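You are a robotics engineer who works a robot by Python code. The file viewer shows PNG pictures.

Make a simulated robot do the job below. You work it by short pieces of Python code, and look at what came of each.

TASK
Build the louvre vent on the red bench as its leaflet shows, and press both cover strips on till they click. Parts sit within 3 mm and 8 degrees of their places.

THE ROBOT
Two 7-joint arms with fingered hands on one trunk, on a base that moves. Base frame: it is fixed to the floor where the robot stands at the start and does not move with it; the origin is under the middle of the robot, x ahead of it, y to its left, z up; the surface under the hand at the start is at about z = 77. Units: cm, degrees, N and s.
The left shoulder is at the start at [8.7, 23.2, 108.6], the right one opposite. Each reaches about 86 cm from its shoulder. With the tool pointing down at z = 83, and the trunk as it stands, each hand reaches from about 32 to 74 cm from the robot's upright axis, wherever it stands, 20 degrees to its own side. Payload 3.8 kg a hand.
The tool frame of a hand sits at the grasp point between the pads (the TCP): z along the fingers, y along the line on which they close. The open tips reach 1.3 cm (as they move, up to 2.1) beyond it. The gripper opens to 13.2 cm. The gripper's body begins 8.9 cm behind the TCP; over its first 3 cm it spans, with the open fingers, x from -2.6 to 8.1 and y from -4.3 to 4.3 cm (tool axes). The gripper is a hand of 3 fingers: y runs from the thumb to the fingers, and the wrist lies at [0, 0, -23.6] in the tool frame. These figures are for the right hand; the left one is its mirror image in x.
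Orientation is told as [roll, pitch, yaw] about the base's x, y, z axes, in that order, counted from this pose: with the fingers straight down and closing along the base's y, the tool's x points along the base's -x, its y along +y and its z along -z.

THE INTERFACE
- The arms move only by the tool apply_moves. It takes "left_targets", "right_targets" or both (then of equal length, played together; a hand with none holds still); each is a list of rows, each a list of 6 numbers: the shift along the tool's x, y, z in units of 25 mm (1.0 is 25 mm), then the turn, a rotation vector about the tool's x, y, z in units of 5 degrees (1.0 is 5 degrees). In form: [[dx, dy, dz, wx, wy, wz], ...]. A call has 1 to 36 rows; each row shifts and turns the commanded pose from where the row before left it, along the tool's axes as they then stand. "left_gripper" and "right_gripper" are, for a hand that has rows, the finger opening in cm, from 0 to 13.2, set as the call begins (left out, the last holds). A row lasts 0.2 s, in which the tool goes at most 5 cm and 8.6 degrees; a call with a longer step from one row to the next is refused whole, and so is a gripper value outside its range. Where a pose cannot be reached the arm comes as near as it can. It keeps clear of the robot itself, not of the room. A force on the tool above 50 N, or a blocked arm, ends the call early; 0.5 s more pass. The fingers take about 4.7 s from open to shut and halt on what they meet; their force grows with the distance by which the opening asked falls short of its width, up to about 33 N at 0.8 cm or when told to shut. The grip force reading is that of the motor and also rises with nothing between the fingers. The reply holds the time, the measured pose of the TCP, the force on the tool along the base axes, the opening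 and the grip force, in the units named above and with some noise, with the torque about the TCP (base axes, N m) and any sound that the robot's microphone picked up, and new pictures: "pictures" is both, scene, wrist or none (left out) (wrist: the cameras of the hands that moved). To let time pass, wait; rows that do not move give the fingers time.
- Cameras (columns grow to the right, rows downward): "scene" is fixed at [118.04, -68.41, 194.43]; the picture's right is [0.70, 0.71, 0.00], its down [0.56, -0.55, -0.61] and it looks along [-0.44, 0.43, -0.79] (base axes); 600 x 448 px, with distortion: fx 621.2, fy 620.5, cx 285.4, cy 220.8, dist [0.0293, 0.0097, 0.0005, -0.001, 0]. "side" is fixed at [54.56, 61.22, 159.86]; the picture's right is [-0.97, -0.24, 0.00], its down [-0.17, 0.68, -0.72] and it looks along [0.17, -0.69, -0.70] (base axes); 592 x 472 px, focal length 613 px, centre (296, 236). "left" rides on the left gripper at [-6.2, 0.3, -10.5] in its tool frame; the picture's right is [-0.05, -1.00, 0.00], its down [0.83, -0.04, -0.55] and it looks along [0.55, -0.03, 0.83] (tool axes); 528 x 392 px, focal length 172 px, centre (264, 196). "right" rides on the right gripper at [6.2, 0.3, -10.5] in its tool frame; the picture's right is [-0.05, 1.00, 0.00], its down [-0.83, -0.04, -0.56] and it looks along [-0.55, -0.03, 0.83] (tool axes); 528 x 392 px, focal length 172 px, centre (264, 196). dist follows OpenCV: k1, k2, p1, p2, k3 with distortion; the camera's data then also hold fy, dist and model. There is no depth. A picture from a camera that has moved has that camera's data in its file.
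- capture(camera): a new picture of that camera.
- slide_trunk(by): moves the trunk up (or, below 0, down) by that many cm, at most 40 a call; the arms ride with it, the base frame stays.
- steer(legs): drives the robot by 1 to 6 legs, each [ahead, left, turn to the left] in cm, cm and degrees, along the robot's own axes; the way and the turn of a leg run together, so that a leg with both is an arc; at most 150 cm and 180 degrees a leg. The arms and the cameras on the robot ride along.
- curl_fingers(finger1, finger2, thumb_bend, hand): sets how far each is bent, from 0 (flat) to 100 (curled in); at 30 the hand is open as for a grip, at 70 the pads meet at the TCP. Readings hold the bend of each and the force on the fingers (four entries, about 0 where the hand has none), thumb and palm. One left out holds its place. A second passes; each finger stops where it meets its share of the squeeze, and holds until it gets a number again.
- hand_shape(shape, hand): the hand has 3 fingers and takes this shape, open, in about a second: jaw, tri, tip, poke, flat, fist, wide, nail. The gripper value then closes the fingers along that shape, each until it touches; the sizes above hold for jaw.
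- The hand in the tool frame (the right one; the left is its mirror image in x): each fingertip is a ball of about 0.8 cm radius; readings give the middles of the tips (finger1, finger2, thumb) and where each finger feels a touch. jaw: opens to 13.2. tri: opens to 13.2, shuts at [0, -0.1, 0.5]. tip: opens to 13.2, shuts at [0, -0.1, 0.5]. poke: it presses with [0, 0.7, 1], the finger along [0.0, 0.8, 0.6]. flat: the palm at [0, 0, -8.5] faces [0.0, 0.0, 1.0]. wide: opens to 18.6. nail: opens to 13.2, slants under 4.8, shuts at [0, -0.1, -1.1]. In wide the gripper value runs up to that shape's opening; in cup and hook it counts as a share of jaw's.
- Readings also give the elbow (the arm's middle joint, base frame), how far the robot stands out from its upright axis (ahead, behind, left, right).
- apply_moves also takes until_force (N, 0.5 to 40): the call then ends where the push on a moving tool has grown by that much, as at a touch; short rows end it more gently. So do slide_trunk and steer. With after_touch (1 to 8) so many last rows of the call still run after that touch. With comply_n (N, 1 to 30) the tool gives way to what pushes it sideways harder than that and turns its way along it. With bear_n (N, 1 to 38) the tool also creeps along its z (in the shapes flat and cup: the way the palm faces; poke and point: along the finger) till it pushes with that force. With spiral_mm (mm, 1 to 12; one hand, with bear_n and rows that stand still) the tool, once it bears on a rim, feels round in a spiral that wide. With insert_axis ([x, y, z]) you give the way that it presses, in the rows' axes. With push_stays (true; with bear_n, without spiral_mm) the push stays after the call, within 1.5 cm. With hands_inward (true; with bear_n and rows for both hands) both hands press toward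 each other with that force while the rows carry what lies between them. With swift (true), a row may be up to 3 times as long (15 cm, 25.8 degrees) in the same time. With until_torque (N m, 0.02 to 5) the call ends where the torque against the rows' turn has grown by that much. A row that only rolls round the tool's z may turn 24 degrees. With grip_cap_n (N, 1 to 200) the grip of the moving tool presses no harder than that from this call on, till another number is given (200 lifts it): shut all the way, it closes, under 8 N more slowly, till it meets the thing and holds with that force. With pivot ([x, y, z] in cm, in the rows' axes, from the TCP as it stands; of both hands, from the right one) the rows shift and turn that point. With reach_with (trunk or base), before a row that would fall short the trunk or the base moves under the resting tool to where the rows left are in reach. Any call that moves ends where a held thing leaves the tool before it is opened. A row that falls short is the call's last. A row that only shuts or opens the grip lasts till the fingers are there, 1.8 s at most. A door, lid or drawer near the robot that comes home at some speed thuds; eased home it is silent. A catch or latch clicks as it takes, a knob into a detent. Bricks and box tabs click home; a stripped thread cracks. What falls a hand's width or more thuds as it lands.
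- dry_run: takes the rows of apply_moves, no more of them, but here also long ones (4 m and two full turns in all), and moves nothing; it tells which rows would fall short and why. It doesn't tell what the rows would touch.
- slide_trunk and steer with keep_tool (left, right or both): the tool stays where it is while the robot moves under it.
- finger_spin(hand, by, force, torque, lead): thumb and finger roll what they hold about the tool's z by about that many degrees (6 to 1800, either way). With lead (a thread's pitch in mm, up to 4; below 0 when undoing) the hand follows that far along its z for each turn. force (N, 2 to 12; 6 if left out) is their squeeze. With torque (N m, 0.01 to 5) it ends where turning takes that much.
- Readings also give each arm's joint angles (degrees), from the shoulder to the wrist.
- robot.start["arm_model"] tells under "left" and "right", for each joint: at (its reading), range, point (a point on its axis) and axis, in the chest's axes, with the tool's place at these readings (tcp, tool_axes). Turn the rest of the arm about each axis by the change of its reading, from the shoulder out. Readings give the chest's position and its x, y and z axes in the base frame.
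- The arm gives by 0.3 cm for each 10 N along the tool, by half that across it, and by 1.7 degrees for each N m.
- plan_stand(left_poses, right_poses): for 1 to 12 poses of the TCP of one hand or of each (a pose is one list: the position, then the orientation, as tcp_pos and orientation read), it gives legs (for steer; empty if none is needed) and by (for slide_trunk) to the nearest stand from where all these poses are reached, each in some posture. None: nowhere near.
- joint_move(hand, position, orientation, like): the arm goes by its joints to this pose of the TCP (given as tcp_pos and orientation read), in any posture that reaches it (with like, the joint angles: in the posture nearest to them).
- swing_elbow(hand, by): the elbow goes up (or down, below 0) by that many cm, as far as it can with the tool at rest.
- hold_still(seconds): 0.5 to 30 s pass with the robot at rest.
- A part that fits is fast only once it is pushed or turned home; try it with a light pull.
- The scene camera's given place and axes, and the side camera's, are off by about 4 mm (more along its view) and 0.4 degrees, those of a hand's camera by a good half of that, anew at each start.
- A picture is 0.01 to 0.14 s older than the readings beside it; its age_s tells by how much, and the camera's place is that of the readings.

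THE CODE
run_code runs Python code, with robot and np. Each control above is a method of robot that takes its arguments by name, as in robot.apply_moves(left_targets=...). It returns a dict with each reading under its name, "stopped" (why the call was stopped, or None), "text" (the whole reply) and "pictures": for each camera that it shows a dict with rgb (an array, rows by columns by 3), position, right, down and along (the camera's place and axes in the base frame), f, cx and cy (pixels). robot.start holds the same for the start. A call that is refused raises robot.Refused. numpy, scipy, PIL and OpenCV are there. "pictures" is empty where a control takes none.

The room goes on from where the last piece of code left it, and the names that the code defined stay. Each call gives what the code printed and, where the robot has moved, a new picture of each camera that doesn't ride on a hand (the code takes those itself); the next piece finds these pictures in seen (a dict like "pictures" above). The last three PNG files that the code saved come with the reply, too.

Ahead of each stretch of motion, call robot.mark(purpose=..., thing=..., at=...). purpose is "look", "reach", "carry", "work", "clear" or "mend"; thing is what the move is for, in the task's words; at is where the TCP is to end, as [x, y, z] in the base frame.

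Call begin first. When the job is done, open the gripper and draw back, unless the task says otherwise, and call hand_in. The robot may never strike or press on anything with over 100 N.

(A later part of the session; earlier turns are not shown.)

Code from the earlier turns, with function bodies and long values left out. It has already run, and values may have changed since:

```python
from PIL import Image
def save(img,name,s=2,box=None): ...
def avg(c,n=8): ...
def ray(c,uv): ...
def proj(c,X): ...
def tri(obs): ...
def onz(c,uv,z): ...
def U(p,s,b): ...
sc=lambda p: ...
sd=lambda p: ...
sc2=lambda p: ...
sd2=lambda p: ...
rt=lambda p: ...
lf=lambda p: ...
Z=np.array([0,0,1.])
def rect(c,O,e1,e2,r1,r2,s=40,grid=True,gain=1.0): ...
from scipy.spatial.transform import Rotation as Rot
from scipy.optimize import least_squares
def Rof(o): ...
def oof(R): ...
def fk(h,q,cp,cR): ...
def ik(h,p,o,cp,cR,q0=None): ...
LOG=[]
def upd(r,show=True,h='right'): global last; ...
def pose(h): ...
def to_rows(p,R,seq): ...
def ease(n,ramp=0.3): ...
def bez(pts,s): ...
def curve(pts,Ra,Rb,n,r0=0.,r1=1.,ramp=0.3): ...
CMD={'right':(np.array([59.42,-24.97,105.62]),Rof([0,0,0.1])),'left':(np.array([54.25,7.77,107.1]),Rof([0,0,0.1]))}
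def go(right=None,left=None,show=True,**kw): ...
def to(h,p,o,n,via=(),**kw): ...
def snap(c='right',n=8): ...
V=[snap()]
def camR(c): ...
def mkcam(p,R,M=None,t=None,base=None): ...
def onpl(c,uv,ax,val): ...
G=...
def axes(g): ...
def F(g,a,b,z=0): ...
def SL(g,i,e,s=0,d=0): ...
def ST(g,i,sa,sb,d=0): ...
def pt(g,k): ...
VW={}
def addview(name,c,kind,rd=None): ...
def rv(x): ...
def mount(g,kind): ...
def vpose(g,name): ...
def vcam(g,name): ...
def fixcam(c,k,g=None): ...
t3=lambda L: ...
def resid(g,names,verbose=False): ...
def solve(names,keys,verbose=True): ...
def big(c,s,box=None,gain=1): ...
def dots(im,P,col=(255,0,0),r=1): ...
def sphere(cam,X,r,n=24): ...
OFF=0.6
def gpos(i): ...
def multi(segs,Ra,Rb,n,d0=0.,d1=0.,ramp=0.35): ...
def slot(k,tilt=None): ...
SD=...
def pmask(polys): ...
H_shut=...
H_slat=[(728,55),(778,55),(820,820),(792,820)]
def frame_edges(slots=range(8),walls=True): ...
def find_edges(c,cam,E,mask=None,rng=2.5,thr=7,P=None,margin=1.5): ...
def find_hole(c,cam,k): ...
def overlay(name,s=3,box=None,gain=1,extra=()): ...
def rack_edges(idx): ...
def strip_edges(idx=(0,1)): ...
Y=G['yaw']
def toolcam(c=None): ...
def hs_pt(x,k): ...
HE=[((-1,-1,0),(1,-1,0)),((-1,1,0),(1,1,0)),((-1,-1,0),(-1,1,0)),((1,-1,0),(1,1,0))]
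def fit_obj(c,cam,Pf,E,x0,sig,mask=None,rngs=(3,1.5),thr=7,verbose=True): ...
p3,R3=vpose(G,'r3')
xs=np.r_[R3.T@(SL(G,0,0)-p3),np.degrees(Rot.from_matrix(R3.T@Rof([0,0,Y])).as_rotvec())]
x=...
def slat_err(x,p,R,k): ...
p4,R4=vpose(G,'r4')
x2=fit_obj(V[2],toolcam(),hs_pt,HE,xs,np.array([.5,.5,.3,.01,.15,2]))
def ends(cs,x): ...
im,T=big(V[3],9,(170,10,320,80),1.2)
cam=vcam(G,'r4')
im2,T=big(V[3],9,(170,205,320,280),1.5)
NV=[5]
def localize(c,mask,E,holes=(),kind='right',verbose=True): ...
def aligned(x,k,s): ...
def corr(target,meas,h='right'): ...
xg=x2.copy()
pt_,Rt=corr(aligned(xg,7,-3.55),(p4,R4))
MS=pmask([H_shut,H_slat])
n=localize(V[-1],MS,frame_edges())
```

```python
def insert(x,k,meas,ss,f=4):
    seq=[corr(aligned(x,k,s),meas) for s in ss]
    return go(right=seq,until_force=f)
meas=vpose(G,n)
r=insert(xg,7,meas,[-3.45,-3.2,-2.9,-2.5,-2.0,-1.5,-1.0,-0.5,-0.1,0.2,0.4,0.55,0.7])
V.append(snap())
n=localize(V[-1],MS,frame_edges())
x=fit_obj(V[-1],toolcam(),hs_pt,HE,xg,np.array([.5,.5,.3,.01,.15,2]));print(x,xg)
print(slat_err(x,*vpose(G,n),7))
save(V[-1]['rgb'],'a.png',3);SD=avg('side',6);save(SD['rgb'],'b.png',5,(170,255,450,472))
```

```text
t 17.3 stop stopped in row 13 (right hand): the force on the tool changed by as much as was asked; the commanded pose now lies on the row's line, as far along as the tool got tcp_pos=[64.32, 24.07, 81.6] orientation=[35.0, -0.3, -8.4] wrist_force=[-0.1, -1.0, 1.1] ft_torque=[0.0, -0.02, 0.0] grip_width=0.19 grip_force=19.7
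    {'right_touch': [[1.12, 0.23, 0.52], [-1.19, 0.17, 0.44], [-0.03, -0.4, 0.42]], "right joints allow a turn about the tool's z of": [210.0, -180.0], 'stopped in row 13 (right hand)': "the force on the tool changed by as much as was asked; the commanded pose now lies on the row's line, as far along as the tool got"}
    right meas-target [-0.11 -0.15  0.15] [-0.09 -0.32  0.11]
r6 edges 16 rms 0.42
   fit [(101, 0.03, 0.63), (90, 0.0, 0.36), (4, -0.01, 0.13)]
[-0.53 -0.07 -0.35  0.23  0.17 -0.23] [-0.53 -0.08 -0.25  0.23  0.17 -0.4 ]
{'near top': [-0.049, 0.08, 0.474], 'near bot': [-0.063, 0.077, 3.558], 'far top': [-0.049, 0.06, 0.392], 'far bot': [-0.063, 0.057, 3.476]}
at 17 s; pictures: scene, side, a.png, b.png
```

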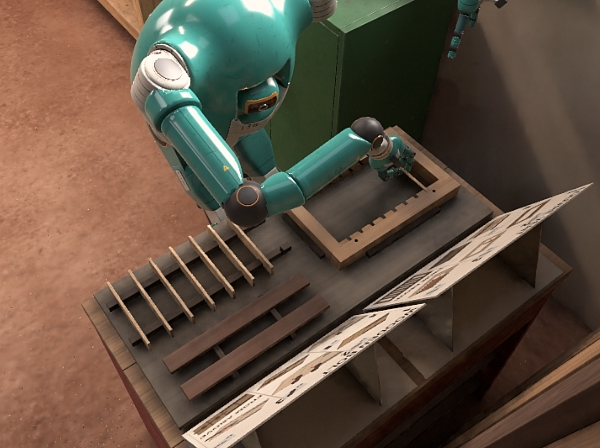

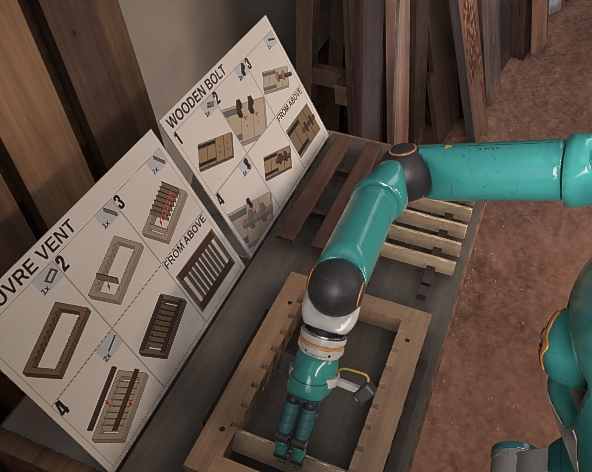

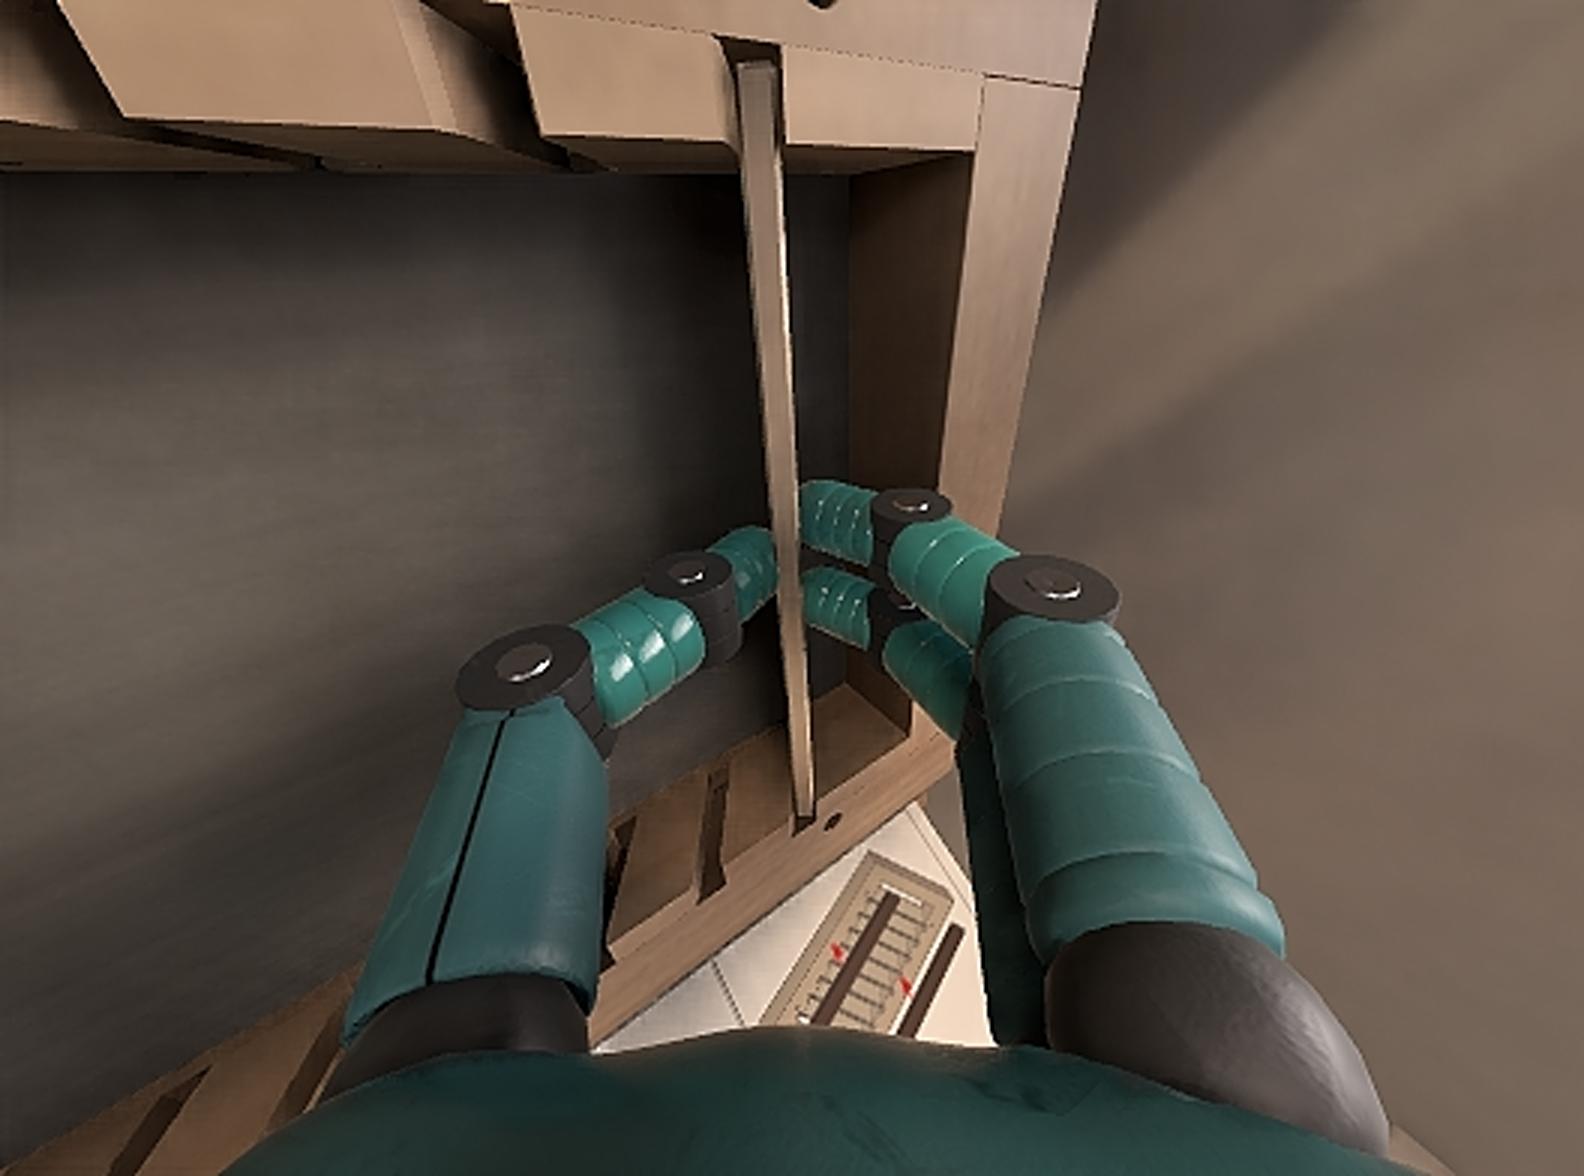

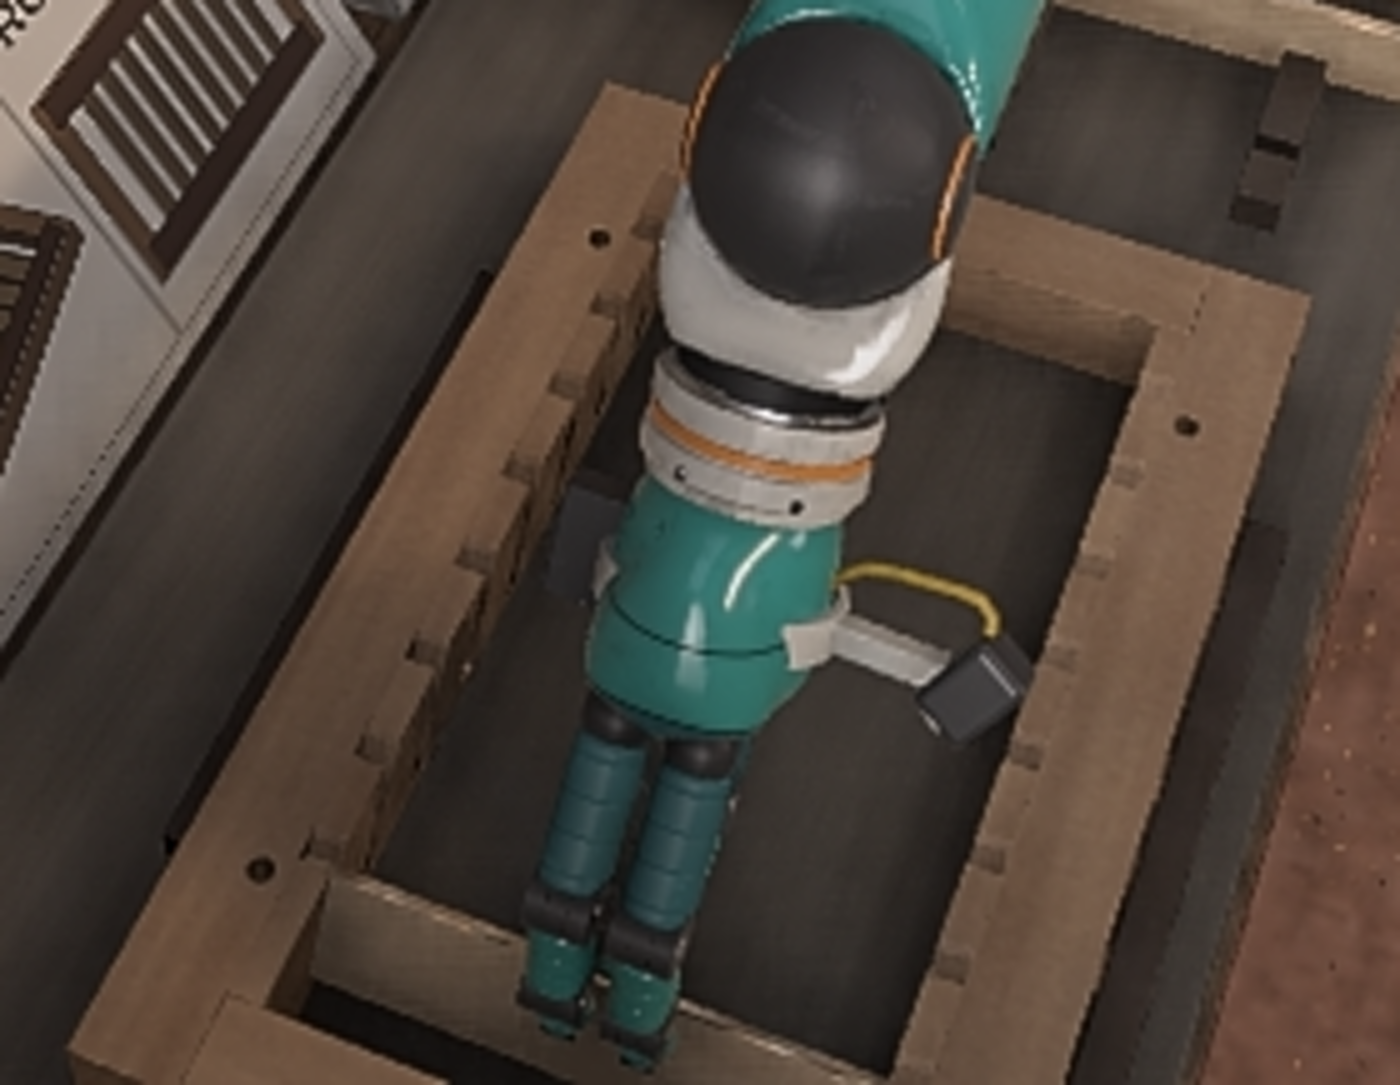

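```python
lastseq=[(pt_+ (aligned(xg,7,s)[0]-meas[0]),aligned(xg,7,s)[1]@meas[1].T@Rt) for s in (0.55,0.7)]
def cmd_after_stop(a,b,h='right'):
    d=b[0]-a[0];d=d/np.linalg.norm(d);CMD[h]=(a[0]+d*((pose(h)[0]-a[0])@d),b[1])
cmd_after_stop(*lastseq)
DEL=(pt_-meas[0],Rt@meas[1].T);print(DEL[0],Rot.from_matrix(DEL[1]).as_rotvec(degrees=True))
import re
def insert(x,k,meas,ss,f=4):
    seq=[corr(aligned(x,k,s),meas) for s in ss]
    r=go(right=seq,until_force=f,show=False)
    print('insert:',r['time_s'],r['stopped'] and r['stopped'][:70],r['right_tcp_pos'],r['right_wrist_force'],r['right_ft_torque'],r['right_grip_width'])
    if r['stopped']: cmd_after_stop(*seq[-2:])
    return r
ORD=['first','second','third','fourth','fifth','sixth','seventh','eighth']
def gpos(i): return F(G,-4.51-OFF,-25.975-5*i+0.06,G['sz']-G['zt']-0.2)
def plen(segs): return sum(np.linalg.norm(np.diff([bez(p,s) for s in np.linspace(0,1,50)],axis=0),axis=1).sum() for p in segs)
def checked(seq,h='right'):
    rows=to_rows(*CMD[h],seq);a=np.array(rows)
    assert np.linalg.norm(a[:,:3],axis=1).max()<2 and np.linalg.norm(a[:,3:],axis=1).max()<1.7,('long row',np.linalg.norm(a[:,:3],axis=1).max(),np.linalg.norm(a[:,3:],axis=1).max())
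    t=robot.dry_run(**{h+'_targets':rows})['text'];assert 'every row is in reach' in t,t
    return seq
def brief(tag,r,h='right'):
    print(tag,r['time_s'],r['stopped'],'pos',r[h+'_tcp_pos'],'ori',r[h+'_orientation'],'F',r.get(h+'_mean force',r[h+'_wrist_force']),'w',r[h+'_grip_width'],r[h+'_grip_force'],{k:v for k,v in r.items() if 'sound' in k or 'hear' in k})
def release(i):
    p,R=CMD['right'];robot.mark(purpose='clear',thing=ORD[i]+' slat',at=(p-3*R[:,2]).tolist())
    r=go(right=[CMD['right']],right_gripper=2.0,show=False);brief('open',r)
def fetch(i,back=None):
    p,R=CMD['right'];d=slot(0)[1][:,2] if back is None else back;g=gpos(i)
    segs=[[p,p-2.2*d],[p-2.2*d,p-8*d,g+8*Z,g+2.5*Z],[g+2.5*Z,g]]
    seq=checked(multi(segs,R,Rof([0,0,Y-0.35]),18,d0=2.5,d1=3,ramp=0.42))
    robot.mark(purpose='reach',thing=ORD[i]+' slat',at=g.tolist())
    r=go(right=seq,right_gripper=2.0,show=False);brief('reach',r);assert not r['stopped']
    c=snap(n=3);x=fit_obj(c,toolcam(),hs_pt,HE,[-OFF,-0.06,-0.2,0,0,-0.35],np.array([.5,.5,.3,.01,.15,2]),rngs=(4,2,1.5));print('   before closing',x)
    assert abs(x[1])<0.3 and abs(x[2]+0.2)<0.3
    r=go(right=[CMD['right']],right_gripper=0,show=False);brief('shut',r);print('   ',r.get('right_touch'))
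    assert r['right_grip_force']>10 and r['right_grip_width']>0.1
    c=snap(n=6);V.append(c)
    Rm=Rot.from_matrix([Rof(LOG[-1]['right_orientation']),Rof(LOG[-2]['right_orientation'])]).mean().as_matrix()
    x[3:]=np.degrees(Rot.from_matrix(Rm.T@Rof([0,0,Y])).as_rotvec())
    x=fit_obj(c,toolcam(),hs_pt,HE,x,np.array([.5,.5,.3,.01,.15,2]));print('   gripped',x)
    return x
def carry(i,x,s=-3.75):
    k=7-i;p,R=CMD['right'];q,Rq=aligned(x,k,s);q=q+DEL[0];Rq=DEL[1]@Rq;d=slot(0)[1][:,2]
    seq=checked(multi([[p,p+2.5*Z],[p+2.5*Z,p+10*Z,q-6*d,q-1.2*d],[q-1.2*d,q]],R,Rq,18,d0=4,d1=2.5,ramp=0.42))
    robot.mark(purpose='carry',thing=ORD[i]+' slat',at=aligned(x,k,0.45)[0].tolist())
    r=go(right=seq,show=False);brief('carry',r);assert not r['stopped']
    V.append(snap(n=6));n=localize(V[-1],MS,frame_edges(slots=range(k)))
    print(slat_err(x,*vpose(G,n),k));return n
release(0)
xg=fetch(1)
n=carry(1,xg)
Image.fromarray(overlay(n)).save('a.png');Image.fromarray(ends(V[-2:],xg)).save('b.png')
```

```text
[ 0.11  0.06 -0.02] [-0.15 -0.05 -0.13]
open 18.5 None pos [64.34, 23.92, 81.73] ori [35.0, -0.3, -8.4] F [-0.26, -0.4, 0.61] w 2.02 0.1 {}
reach 22.4 None pos [53.84, -17.16, 82.02] ori [-0.1, 0.2, -8.4] F [0.4, -0.3, -0.2] w 2.03 0.2 {}
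   fit [(98, 0.06, 0.55), (97, -0.03, 0.35), (5, 0.01, 0.21), (2, 0.0, 0.02)]
   before closing [-0.72  0.01 -0.3   0.   -0.01 -0.33]
shut 24.0 None pos [53.85, -17.13, 82.06] ori [0.0, 0.2, -8.4] F [0.19, 0.01, 0.37] w 0.24 20.3 {}
    [[1.13, 0.31, 0.44], [-1.18, 0.25, 0.52], [0.1, -0.3, 0.4]]
   fit [(98, -0.02, 0.59), (98, 0.05, 0.38), (5, 0.0, 0.14), (2, 0.02, 0.14)]
   gripped [-0.68  0.01 -0.28 -0.05 -0.22 -0.4 ]
carry 28.1 None pos [63.39, 18.09, 85.05] ori [34.9, 0.3, -8.2] F [-0.9, 0.2, -0.1] w 0.24 20.6 {}
r7 edges 27 rms 0.19
{'near top': [-0.059, -0.009, -3.664], 'near bot': [-0.074, -0.017, -0.581], 'far top': [-0.059, -0.012, -3.748], 'far bot': [-0.073, -0.02, -0.664]}
at 28 s; pictures: scene, side, a.png, b.png
```

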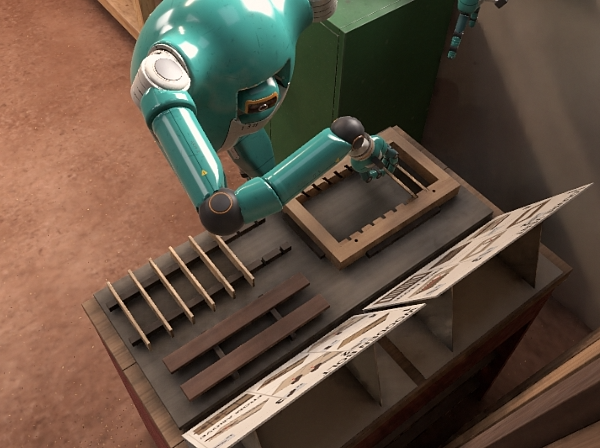

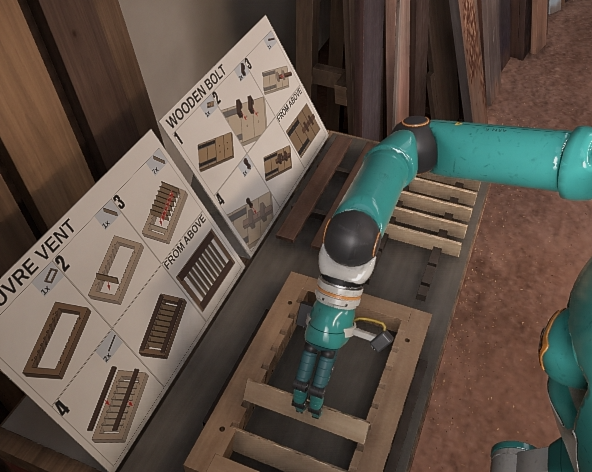

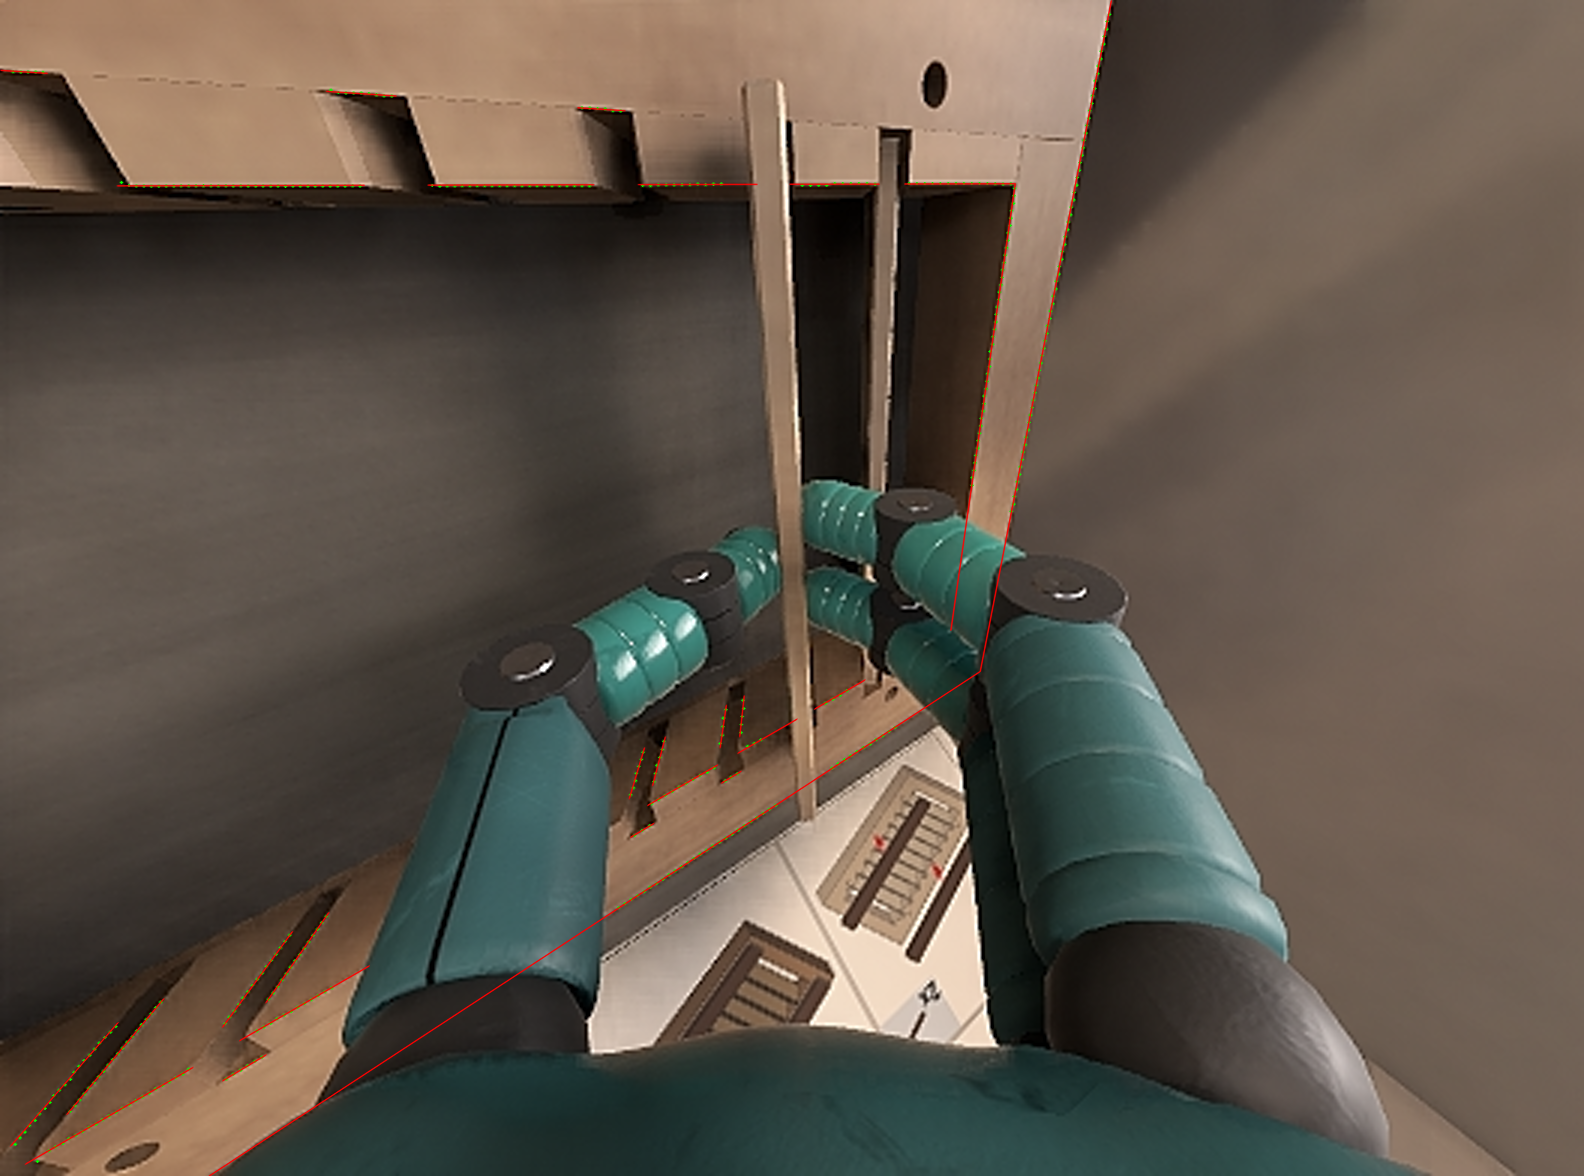

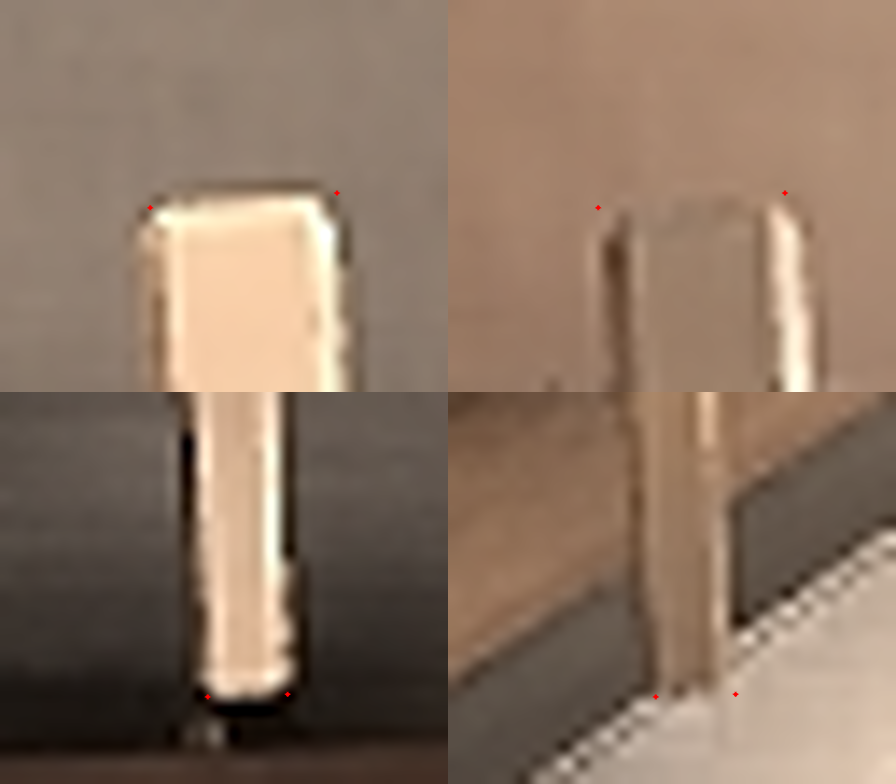

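```python
def refit(x,c):
    y=fit_obj(c,toolcam(),hs_pt,HE[:2],x,np.array([.002,.5,.002,.01,.01,2]),verbose=False);y[1]-=0.015
    z=fit_obj(c,toolcam(),hs_pt,HE,y,np.array([.5,.5,.3,.01,.15,2]),verbose=False);print('   refit',y,'free',z);return y
SS=[-3.55,-3.25,-2.9,-2.45,-2.0,-1.5,-1.0,-0.5,-0.1,0.2,0.4,0.55,0.7]
def seat(i,x,n,ss=SS):
    global DEL
    k=7-i;meas=vpose(G,n);x=refit(x,VW[n]['c']);print(slat_err(x,*meas,k))
    DEL=(CMD['right'][0]-meas[0],CMD['right'][1]@meas[1].T)
    r=insert(x,k,meas,ss)
    V.append(snap(n=4));n2=localize(V[-1],MS,frame_edges(slots=range(k)))
    x2=fit_obj(V[-1],toolcam(),hs_pt,HE,x,np.array([.5,.5,.3,.01,.15,2]));e=slat_err(x2,*vpose(G,n2),k);print('   seated',x2,e)
    return min(e['near top'][2],e['far top'][2])
s=seat(1,xg,n);save(V[-1]['rgb'],'a.png',2)
assert s>0.25
release(1)
xg=fetch(2)
n=carry(2,xg)
Image.fromarray(overlay(n,2)).save('b.png');Image.fromarray(ends(V[-2:],xg)).save('c.png')
```

```text
refit [-0.68  0.01 -0.28 -0.05 -0.22 -0.14] free [-0.69  0.02 -0.25 -0.05 -0.26 -0.14]
{'near top': [-0.059, 0.031, -3.664], 'near bot': [-0.074, 0.024, -0.58], 'far top': [-0.059, -0.054, -3.748], 'far bot': [-0.073, -0.062, -0.664]}
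insert: 31.5 stopped in row 13 (right hand): the force on the tool changed by as mu [63.65, 20.64, 81.53] [-1.4, 0.0, 0.9] [0.03, -0.01, 0.04] 0.27
r8 edges 18 rms 0.38
   fit [(93, 0.01, 0.61), (84, 0.03, 0.4), (5, -0.01, 0.19), (2, -0.01, 0.22)]
   seated [-0.76 -0.   -0.31 -0.05 -0.21  0.01] {'near top': [-0.025, 0.078, 0.495], 'near bot': [-0.021, 0.073, 3.579], 'far top': [-0.024, 0.057, 0.516], 'far bot': [-0.021, 0.053, 3.6]}
open 32.6 None pos [63.7, 20.69, 81.61] ori [34.8, 0.3, -7.9] F [0.14, -0.33, 0.73] w 1.99 0.1 {}
reach 36.6 None pos [53.02, -22.15, 82.01] ori [-0.1, 0.0, -8.3] F [0.4, -0.8, -0.3] w 2.01 0.1 {}
   fit [(98, 0.1, 0.55), (97, -0.04, 0.47), (4, 0.0, 0.16), (2, -0.01, 0.02)]
   before closing [-0.71 -0.02 -0.32  0.    0.01 -0.35]
shut 38.1 None pos [53.03, -22.15, 82.05] ori [-0.1, -0.1, -8.3] F [0.13, -0.06, 0.14] w 0.23 20.1 {}
    [[1.21, 0.26, 0.52], [-1.19, 0.33, 0.57], [0.02, -0.28, 0.41]]
   fit [(92, 0.08, 0.62), (98, -0.04, 0.32), (5, 0.01, 0.2), (2, -0.02, 0.09)]
   gripped [-0.68  0.08 -0.27 -0.1   0.07 -0.06]
carry 42.0 None pos [62.74, 14.76, 84.93] ori [34.9, 0.1, -8.0] F [-0.5, -0.6, 0.4] w 0.22 19.7 {}
r9 edges 28 rms 0.18
{'near top': [0.027, 0.019, -3.715], 'near bot': [0.028, 0.016, -0.631], 'far top': [0.027, -0.005, -3.706], 'far bot': [0.028, -0.008, -0.622]}
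at 42 s; pictures: scene, side, a.png, b.png, c.png
```

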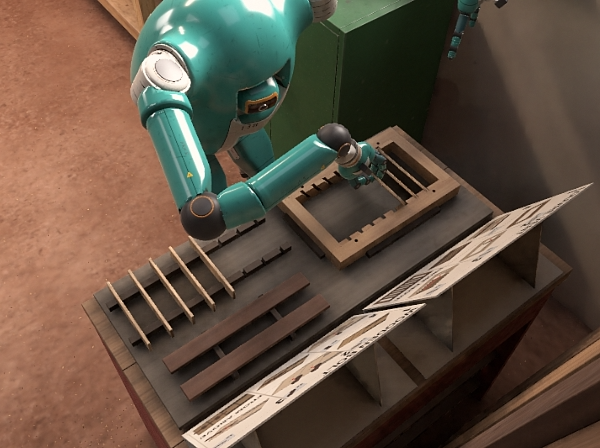

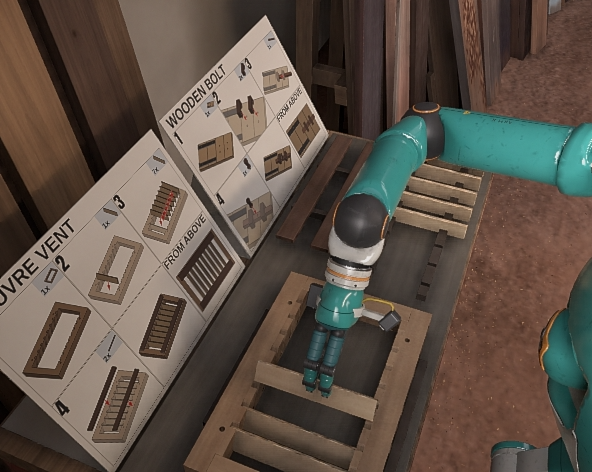

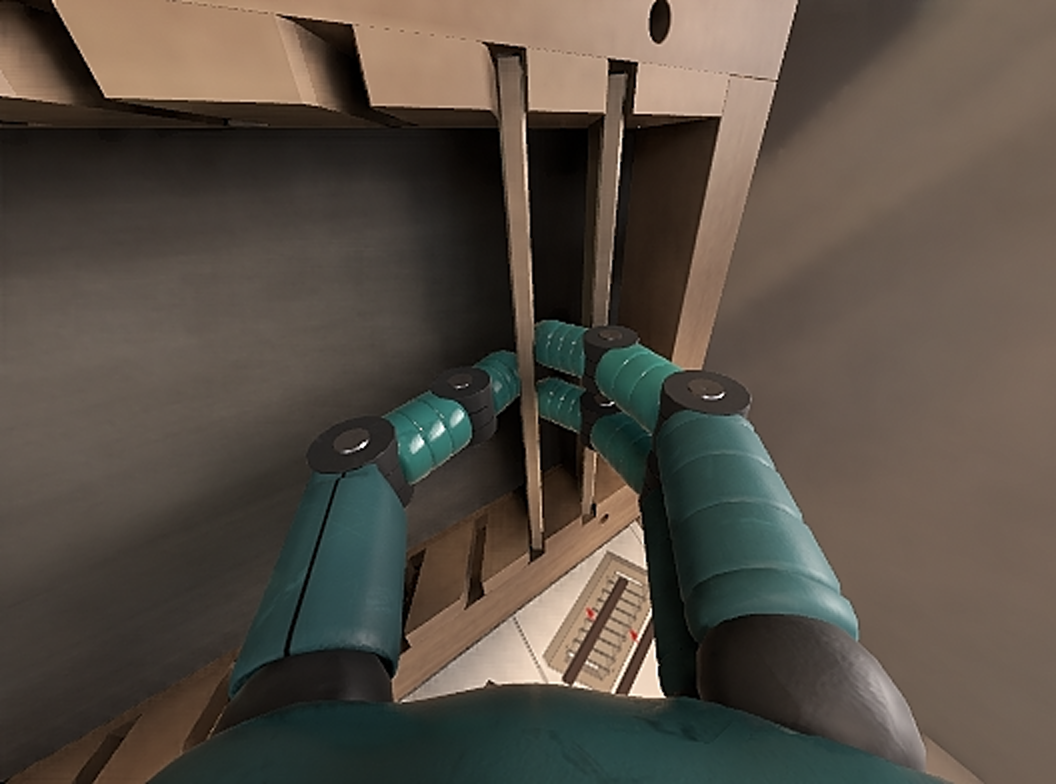

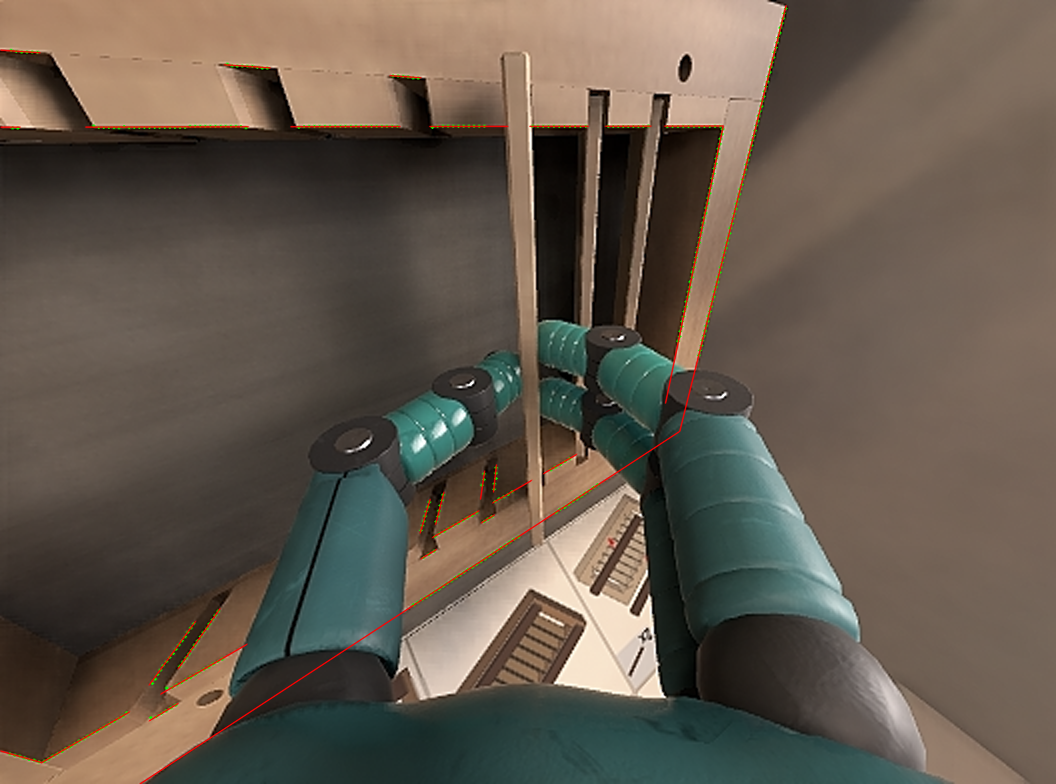

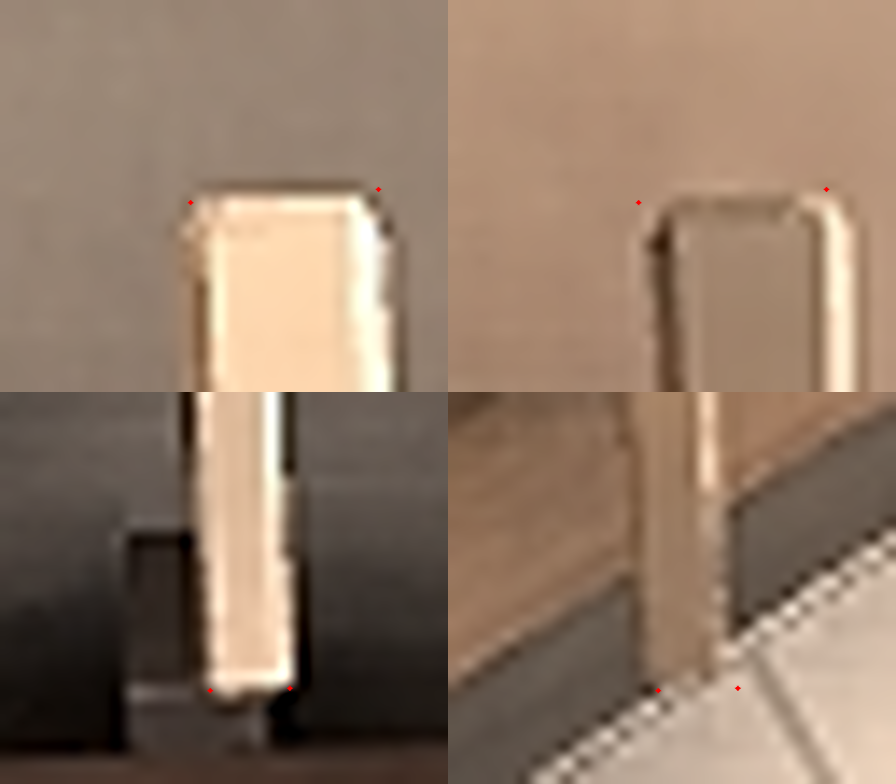

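```python
MS=pmask([H_shut,[(728,55),(795,55),(822,822),(790,822)]])
for i in (2,3):
    s=seat(i,xg,n);save(V[-1]['rgb'],'a.png',2)
    assert s>0.25
    release(i)
    xg=fetch(i+1)
    n=carry(i+1,xg)
    Image.fromarray(overlay(n,2)).save('b.png');Image.fromarray(ends(V[-2:],xg)).save('c.png')
    e=slat_err(xg,*vpose(G,n),6-i);assert max(abs(v[j]) for v in e.values() for j in(0,1))<0.25
```

```text
refit [-0.68  0.07 -0.27 -0.1   0.07  0.4 ] free [-0.67  0.08 -0.19 -0.1   0.07  0.4 ]
{'near top': [0.026, 0.073, -3.715], 'near bot': [0.028, 0.071, -0.631], 'far top': [0.027, -0.093, -3.706], 'far bot': [0.029, -0.095, -0.623]}
insert: 44.8 None [63.05, 17.34, 81.54] [-1.0, -0.4, 3.4] [0.04, -0.06, -0.02] 0.23
r10 edges 19 rms 0.34
   fit [(98, -0.02, 0.6), (92, 0.02, 0.45), (3, 0.13, 0.53), (2, 0.02, 0.05)]
   seated [-0.65  0.06 -0.47 -0.1   0.05  0.51] {'near top': [0.108, 0.126, 0.304], 'near bot': [0.128, 0.124, 3.388], 'far top': [0.109, 0.036, 0.416], 'far bot': [0.128, 0.034, 3.5]}
open 46.0 None pos [63.09, 17.28, 81.37] ori [34.8, 0.2, -7.5] F [0.19, -0.25, 1.73] w 1.95 0.0 {}
reach 50.0 None pos [52.35, -26.97, 82.12] ori [0.2, 0.0, -8.1] F [-0.1, 1.1, 0.2] w 1.95 0.0 {}
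   fit [(99, 0.2, 0.54), (98, -0.15, 0.42), (5, 0.09, 0.43), (2, -0.04, 0.04)]
   before closing [-0.66 -0.1  -0.27  0.    0.05 -0.24]
shut 51.4 None pos [52.34, -26.96, 82.13] ori [0.3, 0.0, -8.1] F [0.03, -0.18, 0.07] w 0.13 20.0 {}
    [[1.06, 0.18, 0.51], [-1.1, 0.35, 0.58], [-0.02, -0.3, 0.4]]
   fit [(98, 0.03, 0.68), (99, 0.02, 0.42), (5, 0.0, 0.24), (2, -0.0, 0.07)]
   gripped [-0.65  0.01 -0.27  0.25  0.   -0.19]
carry 55.5 None pos [62.28, 11.57, 85.02] ori [35.1, 0.2, -7.9] F [0.3, 0.5, 0.6] w 0.13 19.7 {}
r11 edges 24 rms 0.15
{'near top': [0.021, -0.001, -3.735], 'near bot': [0.031, -0.008, -0.651], 'far top': [0.021, 0.017, -3.679], 'far bot': [0.031, 0.01, -0.596]}
   refit [-0.65  0.01 -0.27  0.25  0.   -0.01] free [-0.67  0.02 -0.23  0.25 -0.06  0.02]
{'near top': [0.021, 0.025, -3.734], 'near bot': [0.031, 0.018, -0.651], 'far top': [0.021, -0.015, -3.679], 'far bot': [0.031, -0.022, -0.595]}
insert: 58.9 stopped in row 13 (right hand): the force on the tool changed by as mu [62.64, 13.9, 81.58] [0.9, 1.0, 0.4] [0.05, -0.02, -0.03] 0.13
r12 edges 19 rms 0.32
   fit [(95, -0.05, 0.6), (85, 0.1, 0.44), (5, -0.12, 0.45), (2, 0.02, 0.03)]
   seated [-0.72 -0.01 -0.31  0.25 -0.    0.1 ] {'near top': [-0.088, 0.077, 0.502], 'near bot': [-0.092, 0.095, 3.586], 'far top': [-0.088, 0.045, 0.478], 'far bot': [-0.092, 0.064, 3.562]}
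open 60.1 None pos [62.78, 14.02, 81.49] ori [35.5, 0.0, -8.0] F [0.01, -0.21, 0.55] w 2.0 0.2 {}
reach 64.0 None pos [51.76, -32.06, 82.16] ori [0.1, 0.0, -8.1] F [-0.2, 0.2, 0.5] w 2.0 0.0 {}
   fit [(98, 0.19, 0.55), (98, -0.15, 0.36), (5, 0.02, 0.23), (2, -0.04, 0.04)]
   before closing [-0.72 -0.07 -0.22  0.    0.04 -0.02]
shut 65.4 None pos [51.76, -32.01, 82.11] ori [0.1, -0.1, -8.1] F [0.13, -0.08, 0.21] w 0.25 20.0 {}
    [[1.19, 0.32, 0.38], [-1.19, 0.31, 0.54], [-0.01, -0.25, 0.4]]
   fit [(80, 0.23, 0.78), (69, -0.13, 0.58), (5, 0.17, 0.58), (2, -0.04, 0.05)]
   gripped [-0.73  0.08 -0.32  0.1   0.1  -0.31]
carry 69.4 None pos [61.87, 8.13, 84.98] ori [35.0, 0.0, -8.2] F [0.7, 0.8, -0.8] w 0.29 20.0 {}
r13 edges 26 rms 0.18
{'near top': [-0.013, -0.067, -3.654], 'near bot': [-0.019, -0.068, -0.57], 'far top': [-0.013, -0.019, -3.684], 'far bot': [-0.019, -0.02, -0.6]}
at 69 s; pictures: scene, side, a.png, b.png, c.png
```

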